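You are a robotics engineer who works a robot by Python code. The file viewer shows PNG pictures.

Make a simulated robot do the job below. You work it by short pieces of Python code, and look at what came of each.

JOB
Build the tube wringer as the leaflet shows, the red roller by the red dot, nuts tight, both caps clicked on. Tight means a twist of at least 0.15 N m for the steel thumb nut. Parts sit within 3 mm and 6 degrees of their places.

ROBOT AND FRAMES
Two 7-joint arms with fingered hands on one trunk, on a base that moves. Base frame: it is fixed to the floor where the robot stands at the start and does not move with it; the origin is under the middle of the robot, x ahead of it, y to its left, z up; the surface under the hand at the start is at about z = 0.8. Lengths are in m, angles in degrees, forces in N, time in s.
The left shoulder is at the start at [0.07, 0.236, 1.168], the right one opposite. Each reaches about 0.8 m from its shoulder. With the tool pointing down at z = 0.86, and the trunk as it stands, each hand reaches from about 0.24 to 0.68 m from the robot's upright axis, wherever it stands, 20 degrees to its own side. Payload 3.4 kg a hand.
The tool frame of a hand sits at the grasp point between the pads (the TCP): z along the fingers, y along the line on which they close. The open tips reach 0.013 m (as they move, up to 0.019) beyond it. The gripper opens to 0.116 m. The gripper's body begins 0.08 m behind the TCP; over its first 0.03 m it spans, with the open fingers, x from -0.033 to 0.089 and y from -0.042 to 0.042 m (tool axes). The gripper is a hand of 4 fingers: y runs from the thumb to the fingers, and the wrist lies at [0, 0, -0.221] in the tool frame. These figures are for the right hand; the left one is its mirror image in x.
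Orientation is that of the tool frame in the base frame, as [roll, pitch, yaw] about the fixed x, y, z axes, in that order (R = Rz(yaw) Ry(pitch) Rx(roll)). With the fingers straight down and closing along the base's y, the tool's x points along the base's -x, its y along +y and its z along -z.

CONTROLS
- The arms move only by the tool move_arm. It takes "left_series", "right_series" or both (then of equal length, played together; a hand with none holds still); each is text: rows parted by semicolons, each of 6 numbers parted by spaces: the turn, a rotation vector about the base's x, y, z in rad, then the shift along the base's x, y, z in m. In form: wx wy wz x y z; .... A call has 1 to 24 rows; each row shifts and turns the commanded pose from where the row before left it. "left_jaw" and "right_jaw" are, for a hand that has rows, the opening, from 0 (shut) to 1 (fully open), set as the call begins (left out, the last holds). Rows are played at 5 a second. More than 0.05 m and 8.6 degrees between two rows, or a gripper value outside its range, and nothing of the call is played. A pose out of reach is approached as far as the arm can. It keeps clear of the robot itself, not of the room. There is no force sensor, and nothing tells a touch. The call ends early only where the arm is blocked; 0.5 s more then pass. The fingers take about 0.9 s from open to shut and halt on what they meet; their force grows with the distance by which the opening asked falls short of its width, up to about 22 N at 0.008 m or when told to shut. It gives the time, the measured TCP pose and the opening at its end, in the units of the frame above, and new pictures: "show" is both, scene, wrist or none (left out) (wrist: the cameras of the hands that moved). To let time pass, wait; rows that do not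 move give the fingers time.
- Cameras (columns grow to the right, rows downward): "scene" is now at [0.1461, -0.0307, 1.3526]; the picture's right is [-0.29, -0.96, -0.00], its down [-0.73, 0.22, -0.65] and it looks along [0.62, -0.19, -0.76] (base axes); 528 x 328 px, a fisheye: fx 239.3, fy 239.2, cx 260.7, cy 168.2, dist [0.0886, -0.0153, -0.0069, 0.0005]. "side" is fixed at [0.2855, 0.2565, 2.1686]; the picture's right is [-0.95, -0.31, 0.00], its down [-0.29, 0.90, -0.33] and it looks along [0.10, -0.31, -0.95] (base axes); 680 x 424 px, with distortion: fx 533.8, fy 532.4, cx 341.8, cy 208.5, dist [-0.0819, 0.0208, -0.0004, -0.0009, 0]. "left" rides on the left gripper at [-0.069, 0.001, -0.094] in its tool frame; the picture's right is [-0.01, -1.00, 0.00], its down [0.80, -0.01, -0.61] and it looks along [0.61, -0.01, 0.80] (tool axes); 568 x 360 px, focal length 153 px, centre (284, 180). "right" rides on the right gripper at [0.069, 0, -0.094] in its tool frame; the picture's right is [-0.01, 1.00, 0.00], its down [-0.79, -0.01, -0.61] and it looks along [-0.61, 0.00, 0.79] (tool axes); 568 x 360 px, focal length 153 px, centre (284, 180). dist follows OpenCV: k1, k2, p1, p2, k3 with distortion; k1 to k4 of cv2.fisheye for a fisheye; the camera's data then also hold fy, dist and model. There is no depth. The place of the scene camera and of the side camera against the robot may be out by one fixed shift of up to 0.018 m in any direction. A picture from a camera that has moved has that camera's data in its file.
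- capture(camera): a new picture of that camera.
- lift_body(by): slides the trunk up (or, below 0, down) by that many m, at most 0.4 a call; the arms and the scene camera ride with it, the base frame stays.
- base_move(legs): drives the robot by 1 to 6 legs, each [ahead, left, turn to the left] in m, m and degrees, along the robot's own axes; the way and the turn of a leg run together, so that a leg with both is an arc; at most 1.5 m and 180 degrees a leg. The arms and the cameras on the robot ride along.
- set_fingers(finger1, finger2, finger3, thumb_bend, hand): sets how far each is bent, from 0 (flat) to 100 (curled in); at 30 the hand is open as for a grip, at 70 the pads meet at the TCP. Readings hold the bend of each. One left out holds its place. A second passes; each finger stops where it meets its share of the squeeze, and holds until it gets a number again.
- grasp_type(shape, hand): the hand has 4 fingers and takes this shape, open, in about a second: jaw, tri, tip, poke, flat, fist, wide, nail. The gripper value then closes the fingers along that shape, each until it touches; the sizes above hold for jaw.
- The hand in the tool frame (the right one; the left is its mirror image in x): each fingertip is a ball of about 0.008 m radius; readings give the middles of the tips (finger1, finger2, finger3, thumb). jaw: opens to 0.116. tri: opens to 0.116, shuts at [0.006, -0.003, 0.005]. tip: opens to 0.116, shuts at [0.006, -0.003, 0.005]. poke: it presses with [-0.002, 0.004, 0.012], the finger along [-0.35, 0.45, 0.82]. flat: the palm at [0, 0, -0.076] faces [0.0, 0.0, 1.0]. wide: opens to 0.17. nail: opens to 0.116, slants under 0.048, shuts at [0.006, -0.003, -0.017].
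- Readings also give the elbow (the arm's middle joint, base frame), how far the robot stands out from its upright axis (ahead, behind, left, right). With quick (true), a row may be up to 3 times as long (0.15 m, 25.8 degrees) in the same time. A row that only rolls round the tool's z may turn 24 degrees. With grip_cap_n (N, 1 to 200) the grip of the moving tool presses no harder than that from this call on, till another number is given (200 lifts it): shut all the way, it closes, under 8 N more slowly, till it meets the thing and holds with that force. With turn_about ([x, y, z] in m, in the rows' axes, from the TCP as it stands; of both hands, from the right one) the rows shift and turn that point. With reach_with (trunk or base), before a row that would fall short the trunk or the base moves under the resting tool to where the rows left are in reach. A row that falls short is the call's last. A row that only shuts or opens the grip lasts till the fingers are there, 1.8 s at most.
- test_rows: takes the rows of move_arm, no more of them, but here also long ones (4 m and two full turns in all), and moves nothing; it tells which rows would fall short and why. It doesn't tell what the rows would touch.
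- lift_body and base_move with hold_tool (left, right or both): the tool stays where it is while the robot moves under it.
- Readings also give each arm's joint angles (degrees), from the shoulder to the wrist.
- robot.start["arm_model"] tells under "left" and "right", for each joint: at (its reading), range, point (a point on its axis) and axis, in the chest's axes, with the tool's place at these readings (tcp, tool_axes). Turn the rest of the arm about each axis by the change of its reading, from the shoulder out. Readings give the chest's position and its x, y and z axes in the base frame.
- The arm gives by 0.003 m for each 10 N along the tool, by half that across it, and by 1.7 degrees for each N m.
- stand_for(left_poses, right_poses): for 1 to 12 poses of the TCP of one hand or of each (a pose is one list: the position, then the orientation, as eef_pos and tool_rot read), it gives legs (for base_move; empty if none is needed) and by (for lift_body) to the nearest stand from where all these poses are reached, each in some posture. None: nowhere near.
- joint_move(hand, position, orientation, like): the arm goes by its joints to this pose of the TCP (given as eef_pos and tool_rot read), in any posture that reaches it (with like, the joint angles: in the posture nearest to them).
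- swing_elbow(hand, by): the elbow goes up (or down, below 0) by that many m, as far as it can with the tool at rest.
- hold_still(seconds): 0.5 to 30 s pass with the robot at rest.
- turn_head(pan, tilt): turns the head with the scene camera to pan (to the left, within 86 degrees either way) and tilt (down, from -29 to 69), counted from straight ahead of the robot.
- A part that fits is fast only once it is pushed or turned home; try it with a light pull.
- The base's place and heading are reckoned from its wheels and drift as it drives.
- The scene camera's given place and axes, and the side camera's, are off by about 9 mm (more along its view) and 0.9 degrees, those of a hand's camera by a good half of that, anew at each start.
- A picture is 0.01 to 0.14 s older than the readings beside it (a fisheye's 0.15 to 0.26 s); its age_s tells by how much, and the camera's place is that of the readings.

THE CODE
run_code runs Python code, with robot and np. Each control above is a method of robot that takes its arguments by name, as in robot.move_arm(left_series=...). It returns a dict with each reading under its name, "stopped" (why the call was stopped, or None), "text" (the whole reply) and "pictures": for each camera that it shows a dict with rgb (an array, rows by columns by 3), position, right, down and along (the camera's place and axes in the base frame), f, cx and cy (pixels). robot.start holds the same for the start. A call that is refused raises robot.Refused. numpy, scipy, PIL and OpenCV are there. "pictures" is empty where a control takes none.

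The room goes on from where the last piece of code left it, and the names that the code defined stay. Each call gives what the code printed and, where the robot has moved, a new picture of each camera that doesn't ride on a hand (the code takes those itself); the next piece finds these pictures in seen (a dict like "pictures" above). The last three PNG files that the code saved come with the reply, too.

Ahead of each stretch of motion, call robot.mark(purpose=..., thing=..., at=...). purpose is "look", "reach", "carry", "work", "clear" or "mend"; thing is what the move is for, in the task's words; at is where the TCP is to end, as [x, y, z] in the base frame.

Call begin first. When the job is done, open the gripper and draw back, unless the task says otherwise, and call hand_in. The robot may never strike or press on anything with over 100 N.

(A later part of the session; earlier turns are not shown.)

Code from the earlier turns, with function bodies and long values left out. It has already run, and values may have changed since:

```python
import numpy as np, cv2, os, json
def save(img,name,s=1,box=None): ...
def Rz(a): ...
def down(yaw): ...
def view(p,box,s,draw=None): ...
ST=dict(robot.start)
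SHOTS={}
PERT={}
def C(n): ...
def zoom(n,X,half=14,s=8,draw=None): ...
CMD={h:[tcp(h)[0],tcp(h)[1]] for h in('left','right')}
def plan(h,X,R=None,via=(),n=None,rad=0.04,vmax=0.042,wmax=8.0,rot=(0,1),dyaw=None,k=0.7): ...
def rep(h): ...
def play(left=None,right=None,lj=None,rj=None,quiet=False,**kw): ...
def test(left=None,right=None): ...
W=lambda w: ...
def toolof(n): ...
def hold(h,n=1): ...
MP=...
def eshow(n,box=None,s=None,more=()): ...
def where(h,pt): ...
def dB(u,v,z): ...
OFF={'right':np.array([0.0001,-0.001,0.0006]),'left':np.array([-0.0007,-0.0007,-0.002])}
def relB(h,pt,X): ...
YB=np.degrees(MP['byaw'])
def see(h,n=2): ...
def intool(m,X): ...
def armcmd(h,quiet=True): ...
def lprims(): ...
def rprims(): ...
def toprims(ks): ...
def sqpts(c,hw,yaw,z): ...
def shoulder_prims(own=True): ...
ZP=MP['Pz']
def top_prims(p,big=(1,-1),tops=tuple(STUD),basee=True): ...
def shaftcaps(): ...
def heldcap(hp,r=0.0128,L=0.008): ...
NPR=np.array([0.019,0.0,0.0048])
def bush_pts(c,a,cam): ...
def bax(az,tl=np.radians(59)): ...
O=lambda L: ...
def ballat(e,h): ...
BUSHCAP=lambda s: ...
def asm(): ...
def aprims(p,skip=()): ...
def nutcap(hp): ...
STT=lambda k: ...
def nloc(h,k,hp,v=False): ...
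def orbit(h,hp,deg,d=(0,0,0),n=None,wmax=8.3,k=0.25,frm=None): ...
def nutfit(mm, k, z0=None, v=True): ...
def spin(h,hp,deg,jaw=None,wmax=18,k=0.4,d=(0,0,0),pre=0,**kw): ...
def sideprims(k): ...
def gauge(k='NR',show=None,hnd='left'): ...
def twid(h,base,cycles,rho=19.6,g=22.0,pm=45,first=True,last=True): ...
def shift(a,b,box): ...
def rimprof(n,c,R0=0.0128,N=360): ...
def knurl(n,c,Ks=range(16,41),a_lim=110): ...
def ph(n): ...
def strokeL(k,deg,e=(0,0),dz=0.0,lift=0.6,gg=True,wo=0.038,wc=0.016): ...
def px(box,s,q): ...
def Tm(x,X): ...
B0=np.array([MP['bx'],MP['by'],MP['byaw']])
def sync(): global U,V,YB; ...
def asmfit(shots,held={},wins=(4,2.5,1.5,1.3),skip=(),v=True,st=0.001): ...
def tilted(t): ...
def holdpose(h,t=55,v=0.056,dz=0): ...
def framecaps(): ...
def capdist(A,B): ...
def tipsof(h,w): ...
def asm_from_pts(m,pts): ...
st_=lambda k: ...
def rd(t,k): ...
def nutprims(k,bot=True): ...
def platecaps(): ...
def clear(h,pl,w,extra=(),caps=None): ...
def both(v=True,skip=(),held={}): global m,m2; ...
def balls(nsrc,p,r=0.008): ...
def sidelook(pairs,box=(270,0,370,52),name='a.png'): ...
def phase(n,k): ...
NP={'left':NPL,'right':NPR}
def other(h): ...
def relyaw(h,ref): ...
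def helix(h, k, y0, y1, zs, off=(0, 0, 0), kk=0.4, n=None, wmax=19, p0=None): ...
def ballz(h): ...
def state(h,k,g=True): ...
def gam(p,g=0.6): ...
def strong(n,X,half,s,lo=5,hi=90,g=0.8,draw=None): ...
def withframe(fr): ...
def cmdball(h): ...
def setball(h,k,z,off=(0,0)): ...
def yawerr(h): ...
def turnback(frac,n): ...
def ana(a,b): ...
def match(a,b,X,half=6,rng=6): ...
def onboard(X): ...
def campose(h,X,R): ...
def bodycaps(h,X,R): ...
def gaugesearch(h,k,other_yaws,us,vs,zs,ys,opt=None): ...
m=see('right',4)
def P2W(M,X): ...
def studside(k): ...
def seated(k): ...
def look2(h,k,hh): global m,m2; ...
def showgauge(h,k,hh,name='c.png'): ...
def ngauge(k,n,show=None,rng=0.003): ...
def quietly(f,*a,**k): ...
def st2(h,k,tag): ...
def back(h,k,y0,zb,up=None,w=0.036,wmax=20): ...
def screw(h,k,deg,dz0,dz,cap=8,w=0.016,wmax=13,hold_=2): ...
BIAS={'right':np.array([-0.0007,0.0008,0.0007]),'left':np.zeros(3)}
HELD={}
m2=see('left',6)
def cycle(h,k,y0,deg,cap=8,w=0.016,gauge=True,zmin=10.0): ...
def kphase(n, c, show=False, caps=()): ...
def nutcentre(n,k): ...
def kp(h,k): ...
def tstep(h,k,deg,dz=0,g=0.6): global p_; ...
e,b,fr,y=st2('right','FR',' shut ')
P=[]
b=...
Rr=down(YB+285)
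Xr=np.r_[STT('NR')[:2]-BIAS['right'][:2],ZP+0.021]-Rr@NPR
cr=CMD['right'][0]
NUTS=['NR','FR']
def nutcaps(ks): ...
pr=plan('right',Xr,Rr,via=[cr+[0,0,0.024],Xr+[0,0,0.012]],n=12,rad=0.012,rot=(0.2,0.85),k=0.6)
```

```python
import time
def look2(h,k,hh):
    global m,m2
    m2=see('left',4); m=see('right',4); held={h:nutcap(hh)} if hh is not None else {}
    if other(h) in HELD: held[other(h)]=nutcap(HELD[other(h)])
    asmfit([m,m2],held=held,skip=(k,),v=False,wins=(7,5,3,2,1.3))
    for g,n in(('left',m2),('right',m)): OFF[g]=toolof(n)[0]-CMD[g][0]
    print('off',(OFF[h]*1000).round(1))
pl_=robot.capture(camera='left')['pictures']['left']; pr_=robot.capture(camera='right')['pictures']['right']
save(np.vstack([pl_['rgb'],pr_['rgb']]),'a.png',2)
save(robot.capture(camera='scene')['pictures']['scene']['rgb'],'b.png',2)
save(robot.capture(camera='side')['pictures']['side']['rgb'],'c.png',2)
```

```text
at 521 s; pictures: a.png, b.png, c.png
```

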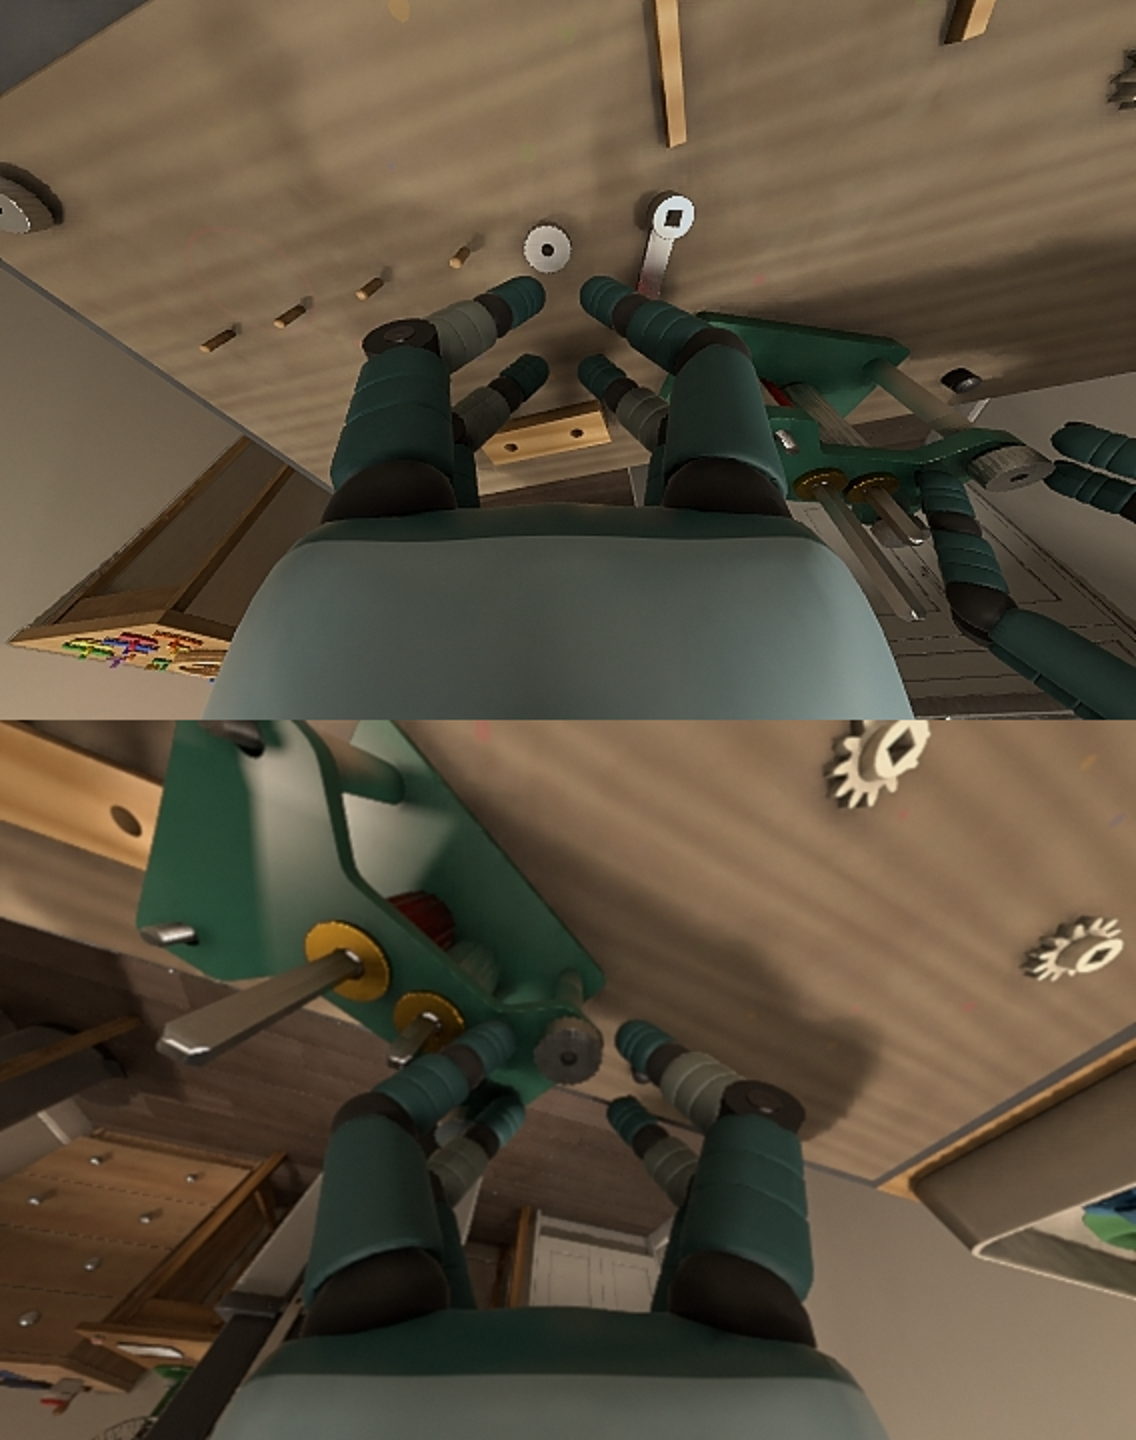

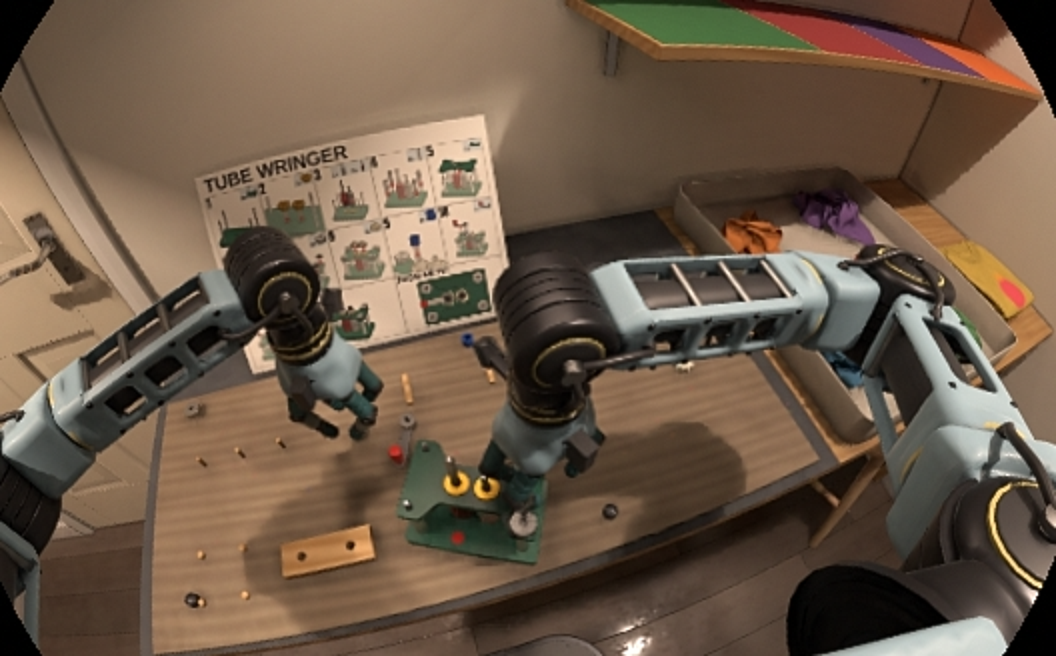

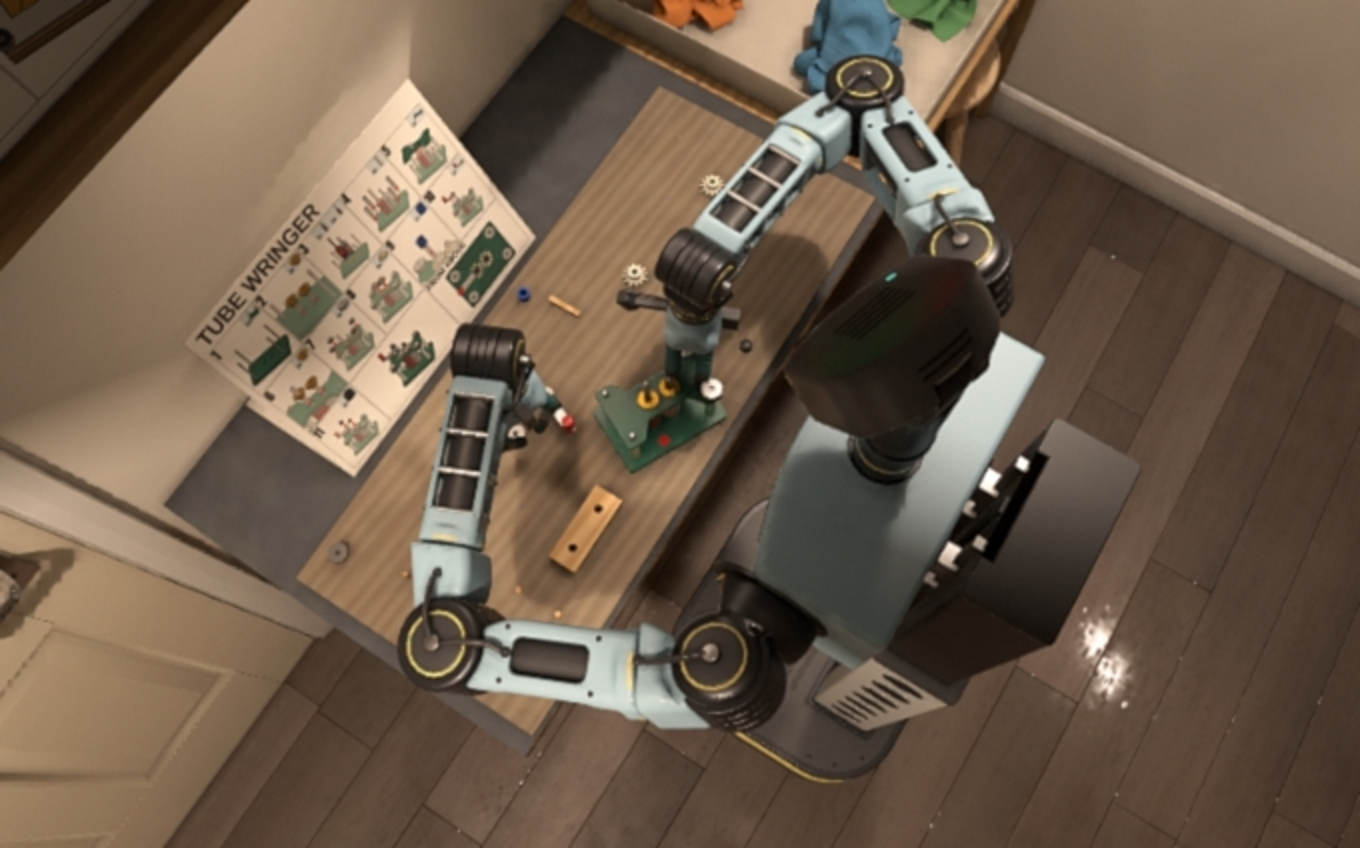

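```python
both(v=False)
print(armcmd('right')-CMD['right'][0], relyaw('right',227), cmdball('right'))
cr=CMD['right'][0].copy()
Rr=down(YB+285); Xr=np.r_[STT('NR')[:2]-BIAS['right'][:2],ZP+0.021]-Rr@NP['right']
pr=plan('right',Xr,Rr,via=[cr+[0,0,0.024],Xr+[0,0,0.012]],n=15,rad=0.012,rot=(0.2,0.9),k=0.5)
print(clear('right',pr,0.036))
test(right=pr)
print(STT('NR'),STT('FR'))
for y in (255,270,285,300,315,330,342):
    R=down(YB+y); X=np.r_[STT('NR')[:2],ZP+0.009]-R@NP['right']
    print(y,clear('right',[(X,R)],0.036,caps=nutcaps(['FR'])),clear('right',[(X,R)],0.02,caps=nutcaps(['FR'])),clear('right',[(X,R)],0.036,caps=shaftcaps()))
```

```text
frame: shift [-9.9 18.1] turn -26.0
off [-2.  -0.7 -2.8] [-0.4 -1.4  1. ]
[0.0002 0.0004 0.0006] 228.30664778375927 8.399999999999963
[3, 6, 8, 10, 11, 12, 12, 11, 12, 12, 12, 14, 14, 11, 9]
every row is in reach
right fingertips at the last pose, as now bent (base frame): [[0.428, -0.207, 0.919], [0.412, -0.241, 0.92], [0.365, -0.219, 0.919], [0.381, -0.185, 0.919]]
[ 0.4039 -0.1958  0.9083] [ 0.4541 -0.2385  0.9083]
255 [18] [23] [36]
270 [16] [22] [27]
285 [18] [23] [18]
300 [9] [15] [10]
315 [1] [7] [5]
330 [0] [3] [5]
342 [5] [4] [9]
at 521 s; pictures: scene, side
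```

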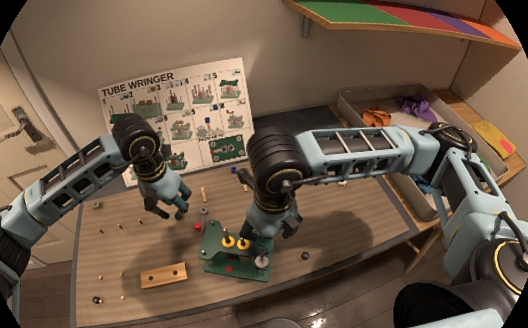

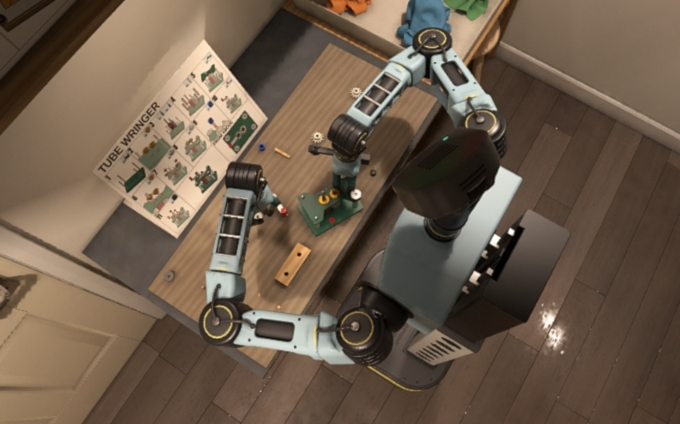

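```python
robot.mark(purpose='mend',thing='near right thumb nut, to draw the turned frame back to its place',at=Xr.tolist())
play(right=pr,quick=True)
MP['nt']=0.0122
st2('right','NR',' over '); p_=kp('right','NR')
save(np.vstack([C(m2)['rgb'],C(m)['rgb']]),'a.png',2)
```

```text
["right joints allow a turn about the tool's z of: [240.0, -100.0]"]
right t=524.1 [ 0.3969 -0.2123  0.9244] yaw -115.2 err mm [0.6 0.8 1. ] deg [0.1 0.2 0.2] w 0.0358 q [73, 41, -81, 141, -100, 99, -70] chest z 1.1694
 over  t=524 rel [0.7 3.9] ball 22.3 off z 1.2 y [ 27.1  25.9 -26.  -25.1] frame [-11.5  16.1 -26.4] yawerr 0.07
   phase rel frame 6.9 [(11.8, 0.07, 154), (10.2, 0.11, 74), (11.1, 0.08, 228)] nut in tool [14.8 -1.5 14.8]
at 524 s; pictures: scene, side, a.png
```

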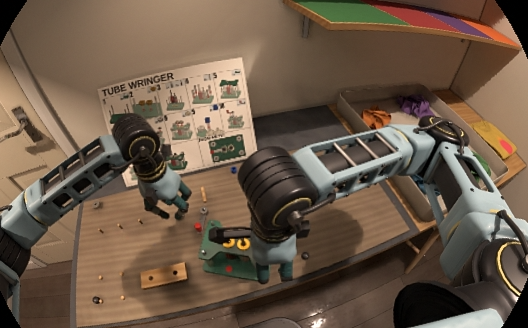

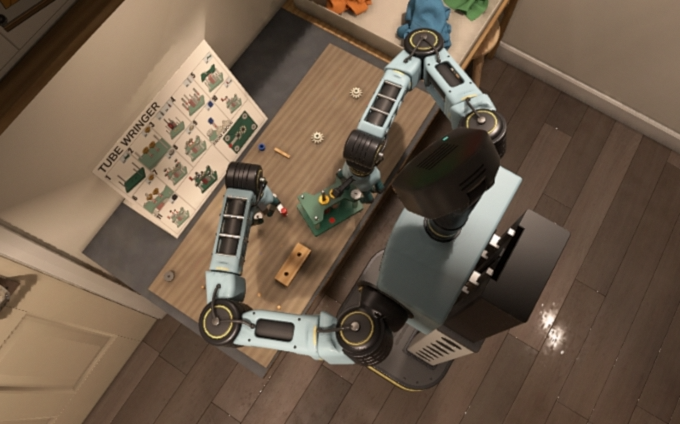

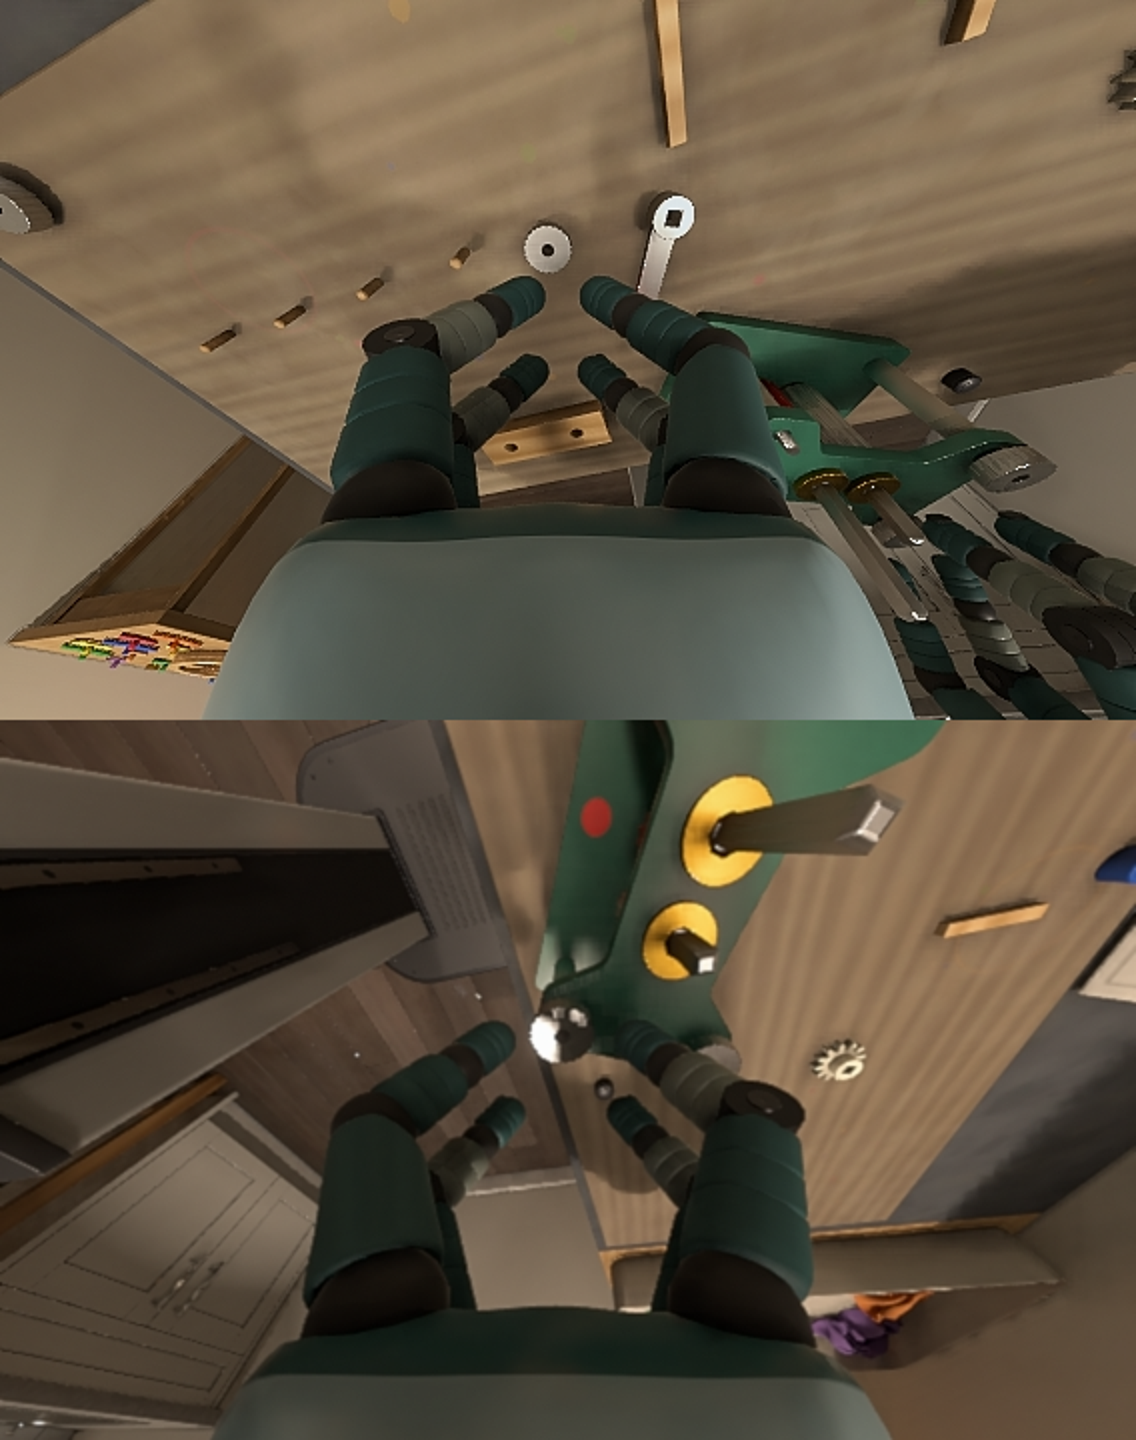

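```python
e=where('right',NP['right'])-STT('NR'); c,R=CMD['right']
X=c-np.r_[e[:2],0]*0.9+[0,0,(9.8-22.3)/1000]
play(right=plan('right',X,via=[np.r_[X[:2],c[2]-0.004]],n=4,rad=0.003,k=0.5),quiet=True)
st2('right','NR',' down '); p_=kp('right','NR')
save(zoom(gam(C(m)),STT('NR'),70,7),'a.png')
```

```text
["right joints allow a turn about the tool's z of: [250.0, -100.0]"]
 down  t=525 rel [-0.7  0.2] ball 9.9 off z 1.6 y [ 25.6  25.9 -26.  -25.1] frame [-11.1  16.3 -26.3] yawerr 0.09
   phase rel frame 6.2 [(8.8, 0.08, 142), (12.0, 0.12, 104), (10.5, 0.07, 246)] nut in tool [18.3  1.2  2.6]
at 525 s; pictures: scene, side, a.png
```

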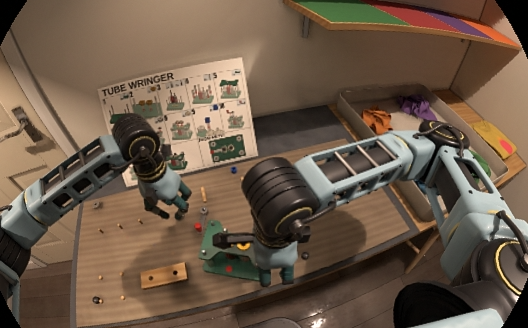

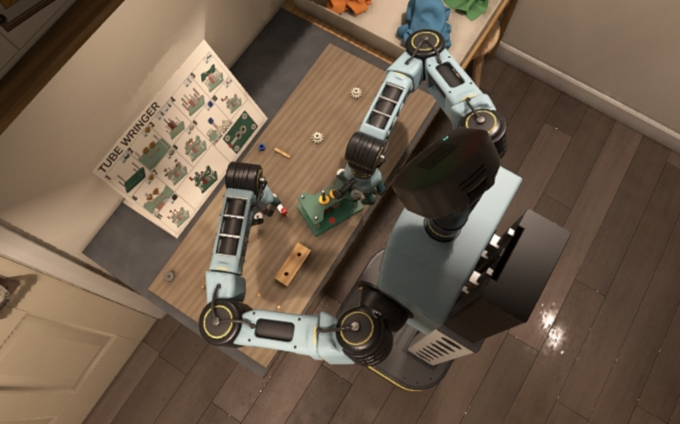

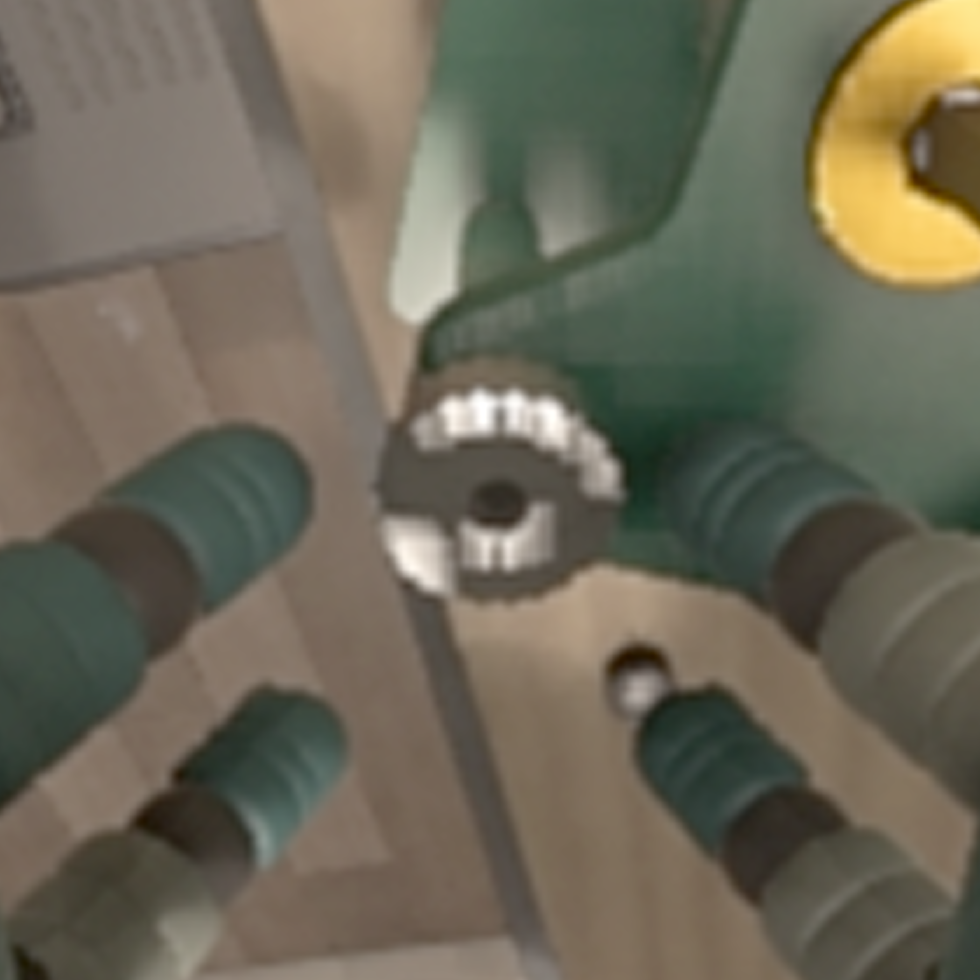

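```python
def frame_after_drag(k,d):
    # rough guess: frame pivots about a point on its left half
    S=STT(k)[:2]; b=np.array([MP['bx'],MP['by']]); r=S-b; rho2=0.05**2
    th=np.cross(r,d)/(rho2+r@r); Q=Rz(np.degrees(th))[:2,:2]
    b1=S+d-Q@r; return (b1[0],b1[1],MP['byaw']+th)
tgtN=np.array([0.436,-0.236]); d=tgtN-STT('NR')[:2]; fa=frame_after_drag('NR',d); print(d,(np.array(fa[:2])-B0[:2])*1000,np.degrees(fa[2]-B0[2]))
robot.mark(purpose='mend',thing='draw the frame back by its near right thumb nut',at=(CMD['right'][0]+np.r_[d,0]).tolist())
c,R=CMD['right']; c1=c+dB(0.5,0,-1.0)
pl=[(c1,R)]*3
d1=d*0.5; dB_=Rz(-YB)@np.r_[d1,0]*1000; fa=frame_after_drag('NR',d1)
o=orbit('right',NP['right'],10,(dB_[0],dB_[1],0),n=6,k=0.6,frm=(c1,R))
play(right=pl+o,rj=W(0.012),grip_cap_n=13,quiet=True)
withframe(fa)
st2('right','NR',' drag '); p_=kp('right','NR')
save(np.vstack([C(m2)['rgb'],C(m)['rgb']]),'a.png',2); save(eshow(m),'b.png')
```

```text
[ 0.0334 -0.0388] [5.9008 3.0056] -0.06469247255079676
["right joints allow a turn about the tool's z of: [260.0, -80.0]"]
 drag  t=528 rel [-4.8 -3. ] ball 8.9 off z 1.2 y [ 12.7  13.9 -14.  -13.9] frame [  1.2  11.5 -11.2] yawerr 0.18
   phase rel frame 6.6 [(12.1, 0.06, 43), (8.5, 0.11, 12), (11.0, 0.05, 55)] nut in tool [18.4  5.8  1.4]
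at 528 s; pictures: scene, side, a.png, b.png
```

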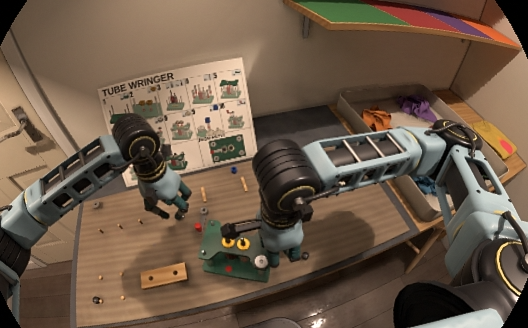

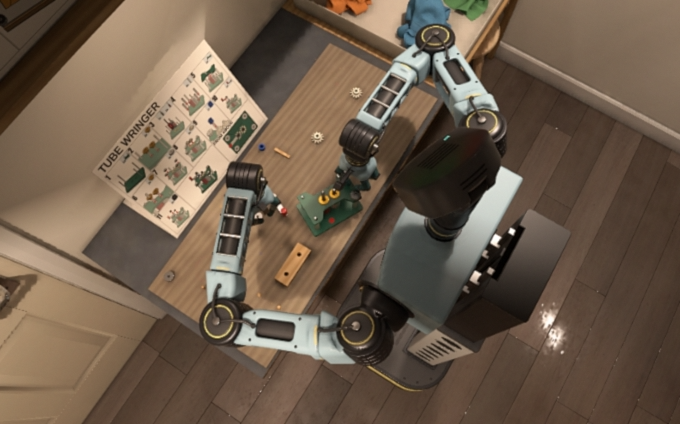

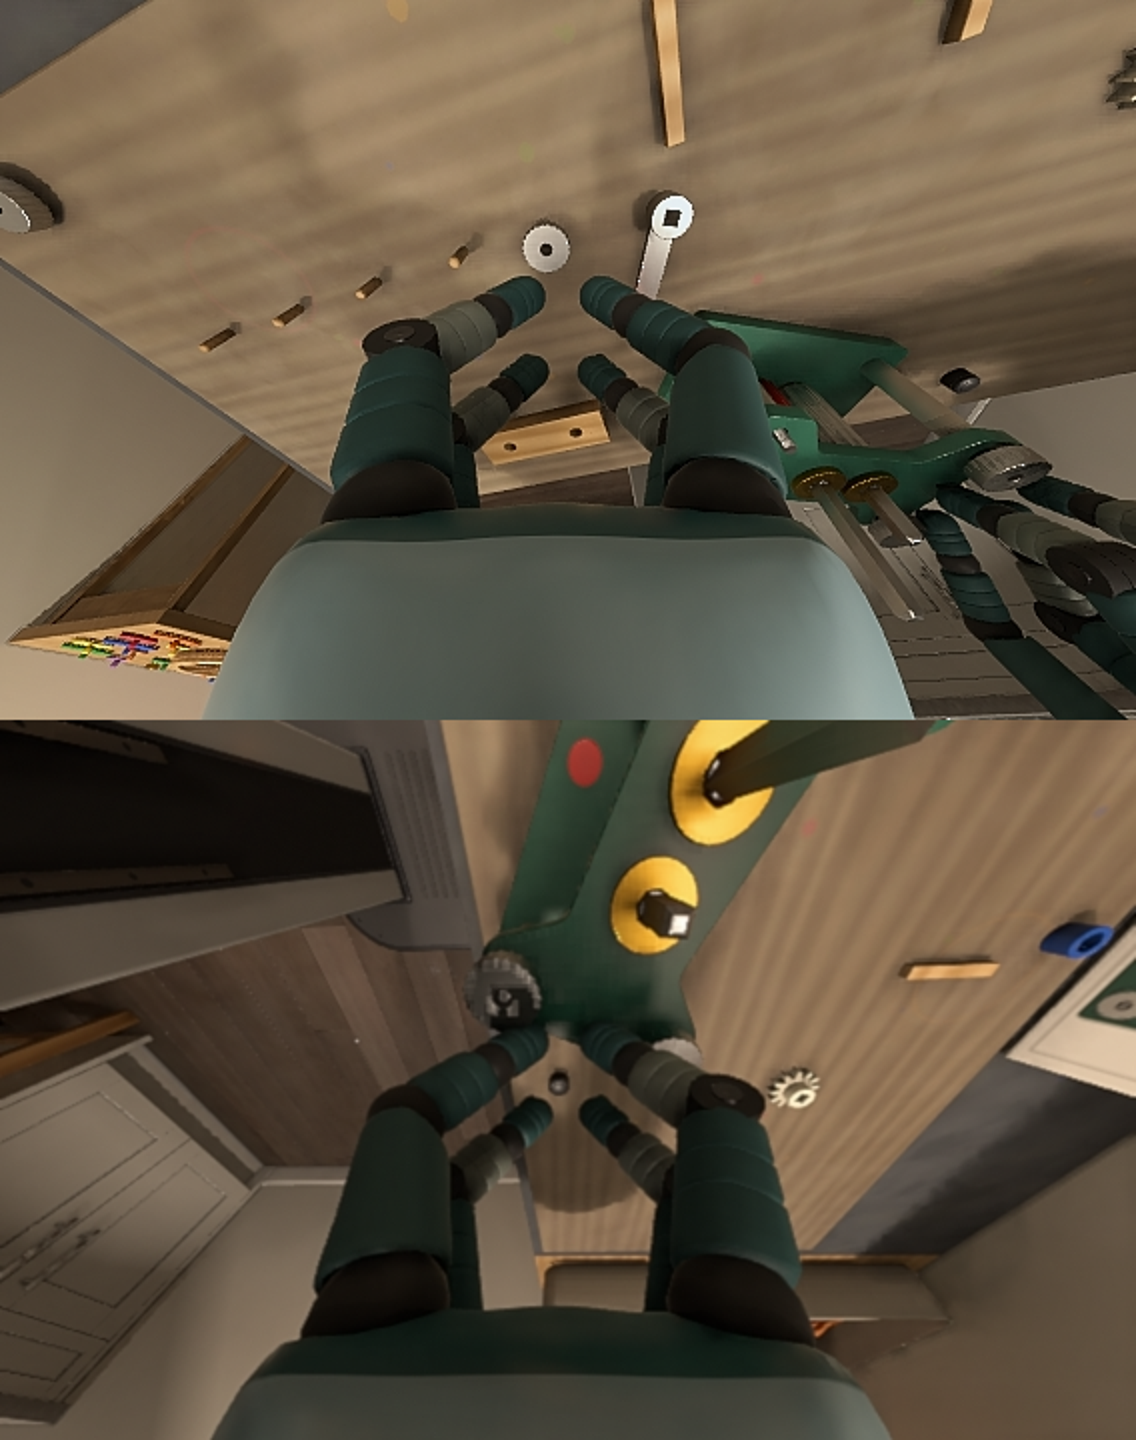

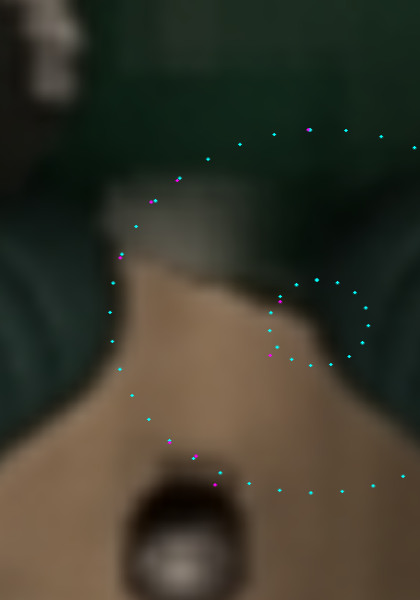

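```python
withframe((B0[0]-0.0111,B0[1]+0.0163,B0[2]+np.radians(-26.3)))
for n in (m,m2): PERT.pop(n,None)
m2=see('left',4); m=see('right',4)
asmfit([m,m2],wins=(7,5,3,2,1.3))
for g,n in(('left',m2),('right',m)): OFF[g]=toolof(n)[0]-CMD[g][0]
print(OFF, relB('right',NP['right'],STT('NR')), relyaw('right',290), armcmd('right')-CMD['right'][0])
save(eshow(m),'a.png'); save(eshow(m2),'b.png')
print(STT('NR'), ST['right_joint angles'], ST['chest position'])
```

```text
bx=466.64(0.76) by=-174.28(0.73) byaw=-41.05(0.14)
ri317_ pert [ 0.88 -0.    0.8 ] [-0.   -0.03  0.02] sd [0.76 0.73 0.26] pw:43/0.09 pb:3/0.39 psh:26/0.23 eu-1:36/0.15 bush:7/1.07
le316_ pert [-0.93 -0.02 -0.79] [ 0.06 -0.04 -0.02] sd [0.76 0.73 0.4 ] pw:23/0.56 pa:6/0.28 pb:2/0.61 psh:28/0.15 topFL:2/0.90 eu1:50/0.14 ev-1:22/0.18
frame: shift [-9.8 16.8] turn -26.7
{'right': array([ 0.0005, -0.0009,  0.0024]), 'left': array([-0.0021, -0.0028, -0.0019])} [26.3807 -6.7536 -0.7861] 295.63496495924124 [0.0001 0.0004 0.0003]
[ 0.4037 -0.1963  0.9083] [72.1, 46.7, -81.9, 138.8, -101.8, 95.6, -88.0] [0.1554, -0.0586, 1.1683]
at 528 s; pictures: scene, side, a.png, b.png
```

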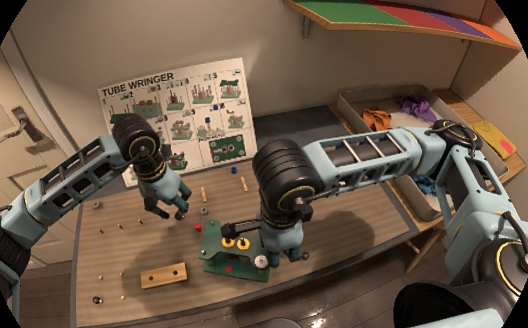

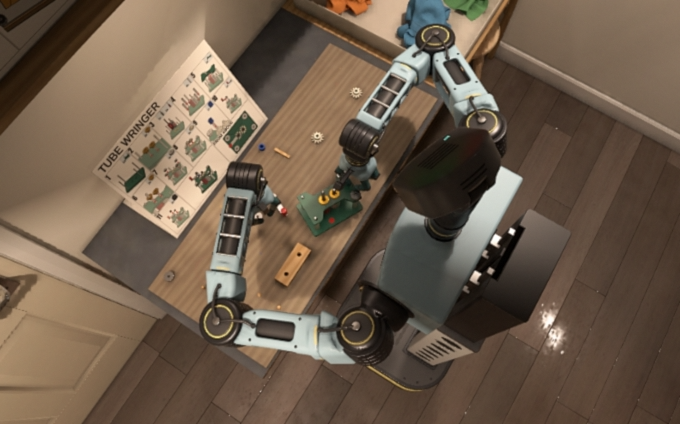

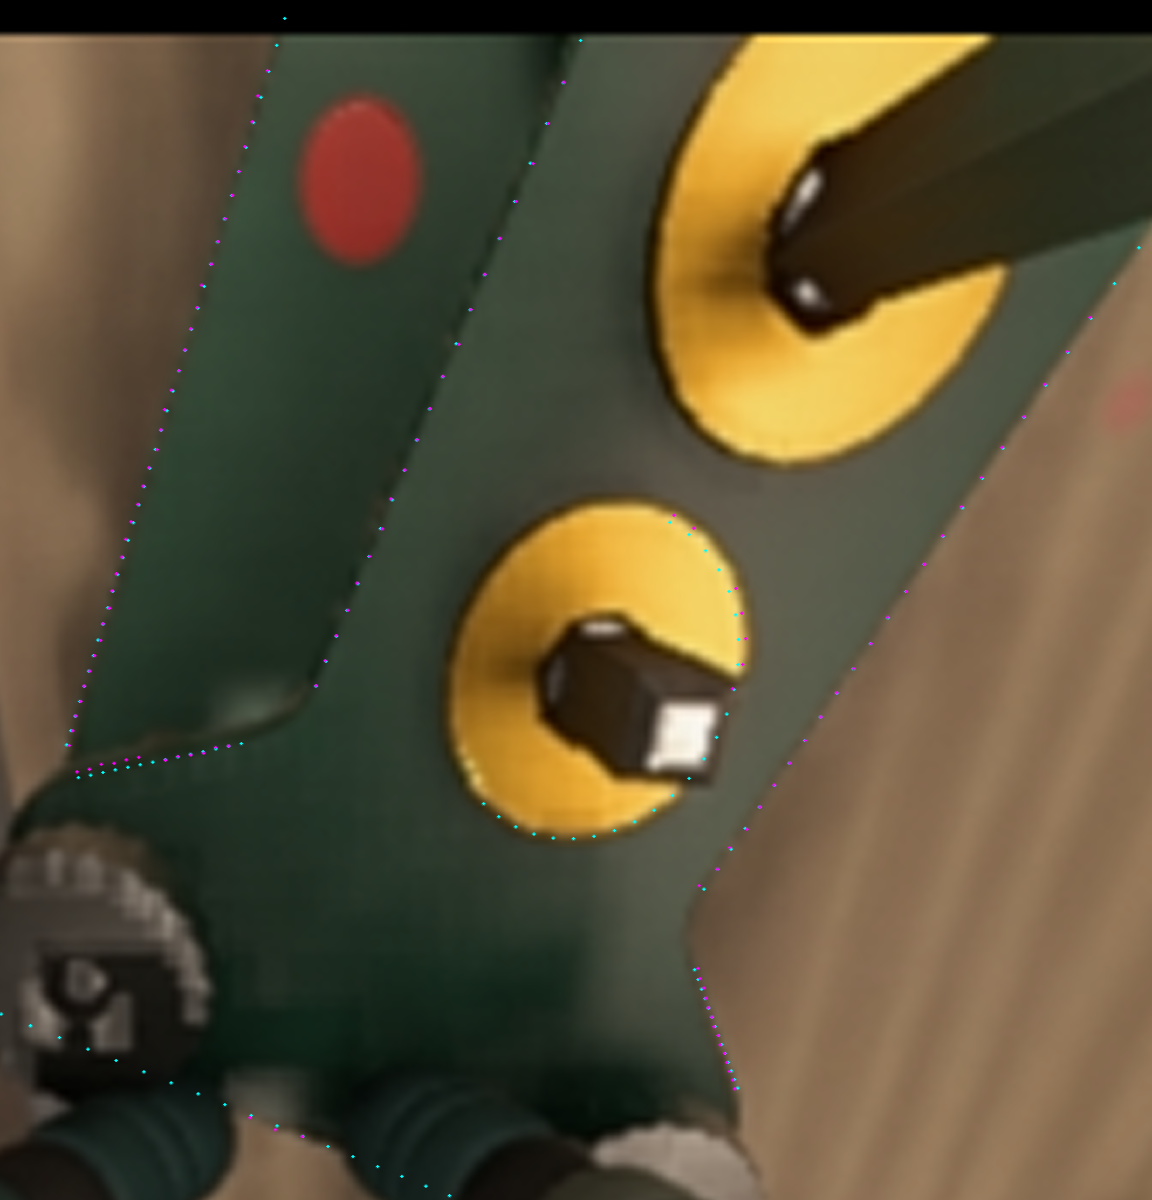

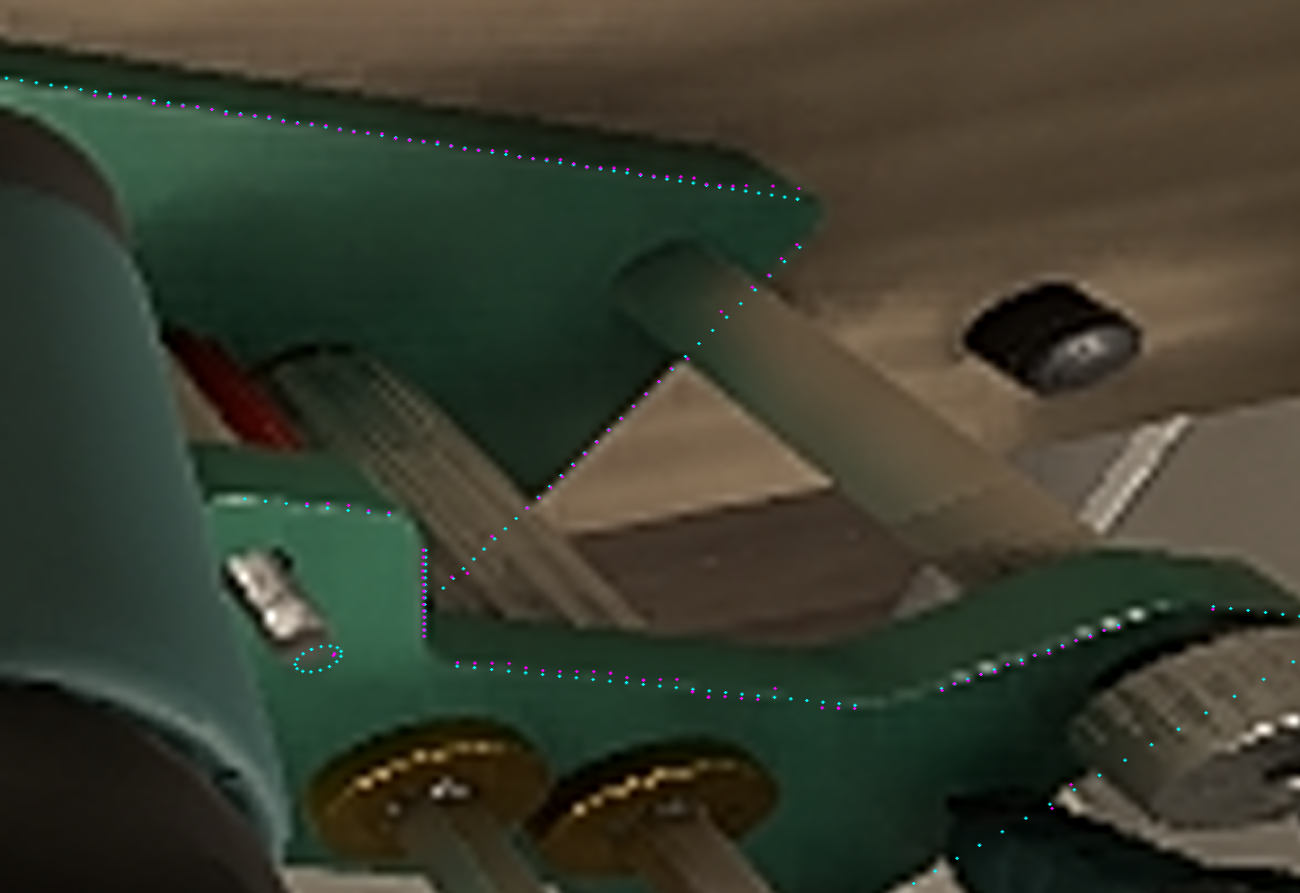

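```python
TC=np.array([0,0,0.0048])
tgtN=np.array([0.437,-0.236]); d=tgtN-STT('NR')[:2]; print(d,np.degrees(np.arctan2(d[1],d[0])))
c,R=CMD['right']
Rr=down(310); Xr=np.r_[STT('NR')[:2]-[0.0003,-0.0003],ZP+0.0225]-Rr@TC
pr=plan('right',Xr,Rr,via=[c+[0,0,0.02],Xr+[0,0,0.004]],n=10,rad=0.008,rot=(0.2,1),k=0.5)
print(clear('right',pr,0.016)); test(right=pr)
X9=Xr-[0,0,0.0135]
print(clear('right',[(X9,Rr)],0.016,caps=nutcaps(['FR'])),clear('right',[(X9,Rr)],0.016,caps=shaftcaps()),clear('right',[(X9,Rr)],0.016,caps=nutcaps(['NR'])))
test(right=pr+[(X9,Rr),(X9+np.r_[d,0]*0.5,Rr),(X9+np.r_[d,0],Rr)])
```

```text
[ 0.0333 -0.0397] -50.00786617863025
[-2, 1, 6, 8, 7, 8, 8, 9, 11, 9]
every row is in reach
right fingertips at the last pose, as now bent (base frame): [[0.401, -0.173, 0.921], [0.426, -0.201, 0.921], [0.405, -0.219, 0.921], [0.381, -0.191, 0.92]]
[26] [5] [4]
every row is in reach
right fingertips at the last pose, as now bent (base frame): [[0.434, -0.213, 0.908], [0.46, -0.241, 0.908], [0.438, -0.259, 0.908], [0.414, -0.231, 0.907]]
at 528 s; pictures: scene, side
```

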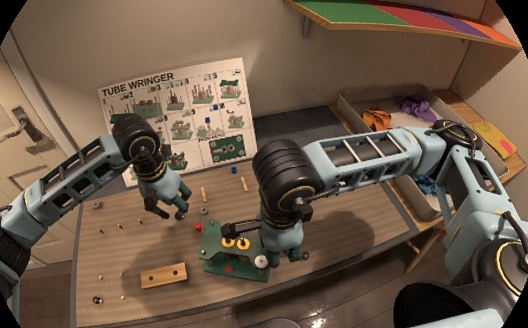

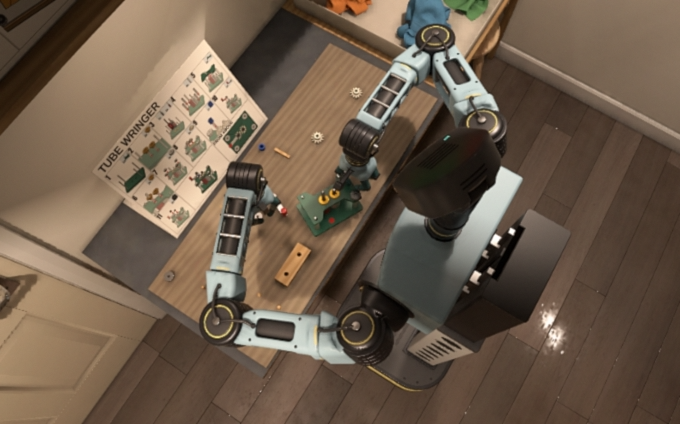

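```python
robot.mark(purpose='mend',thing='near right thumb nut, caged between the four fingertips to push the frame back',at=X9.tolist())
play(right=pr,quick=True)
quietly(look2,'right','NR',None); print(relB('right',TC,STT('NR')),(where('right',TC)[2]-ZP)*1000,OFF)
cN=nutcentre(m,'NR'); print(intool(m,cN)*1000,(cN-STT('NR'))*1000)
save(C(m)['rgb'],'a.png',2)
```

```text
["right joints allow a turn about the tool's z of: [310.0, -40.0]"]
right t=530.2 [ 0.4022 -0.1959  0.9256] yaw -49.8 err mm [-1.2  0.1  0.7] deg [-0.2  0.1  0.2] w 0.0131 q [76, 36, -84, 138, -99, 97, -133] chest z 1.1691
[-0.174   0.2204 13.2836] 24.011865226616358 {'right': array([-0.0004,  0.0006,  0.0015]), 'left': array([-0.0025, -0.0014, -0.0025])}
[-1.4262 -0.0504 16.6151] [ 0.8662 -0.8956  1.4717]
at 530 s; pictures: scene, side, a.png
```

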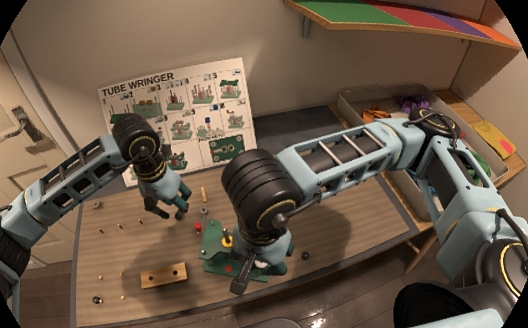

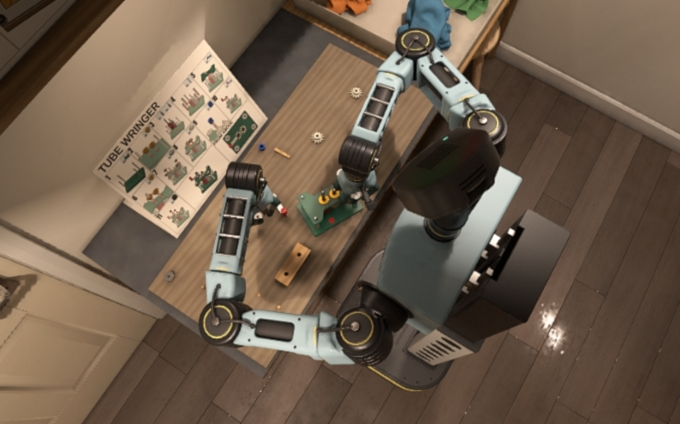

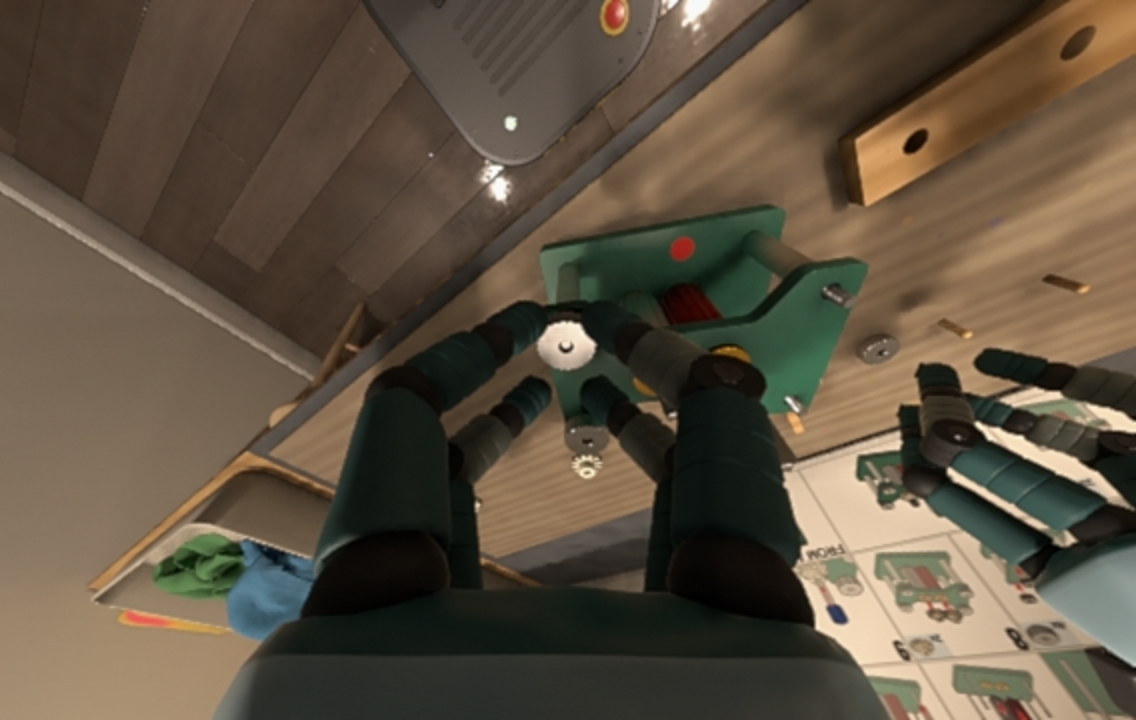

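```python
c,R=CMD['right']; dn=d/np.linalg.norm(d)
X=c+np.r_[dn*0.0005,-0.0147]
play(right=plan('right',X,n=3,k=0.5),rj=W(0.017),quiet=True)
quietly(look2,'right','NR',None); print(relB('right',TC,STT('NR')),(where('right',TC)[2]-ZP)*1000,np.round(np.array(ST['right_fingertips'])*1000,1).tolist())
b=(where('right',TC)[2]-ZP)*1000
if b<10.8:
    pl=hold('right',1)+plan('right',X+np.r_[dn*0.022,0],n=7,k=0.5)
    r=play(right=pl,rj=W(0.003),quiet=True)
    print(np.round(np.array(ST['right_fingertips'])*1000,1).tolist()); rep('right')
    m=see('right',3); m2=see('left',3)
    save(np.vstack([C(m2)['rgb'],C(m)['rgb']]),'a.png',2)
```

```text
["right joints allow a turn about the tool's z of: [310.0, -40.0]"]
[-0.2301  0.1824 -1.8449] 8.883374884394613 [[18.8, 17.2, 4.4], [-19.4, 16.6, 4.4], [-19.2, -16.8, 4.3], [18.6, -16.6, 4.6]]
["right joints allow a turn about the tool's z of: [310.0, -30.0]"]
[[18.9, 6.2, 2.8], [-19.1, 7.6, 3.7], [-18.1, -6.0, 3.0], [18.8, -8.5, 3.6]]
right t=533.8 [ 0.4158 -0.2108  0.9105] yaw -50.0 err mm [-2.1  2.5  0.3] deg [-0.1  0.3  0. ] w 0.0036 q [75, 40, -85, 136, -101, 95, -138] chest z 1.1693
at 534 s; pictures: scene, side, a.png
```

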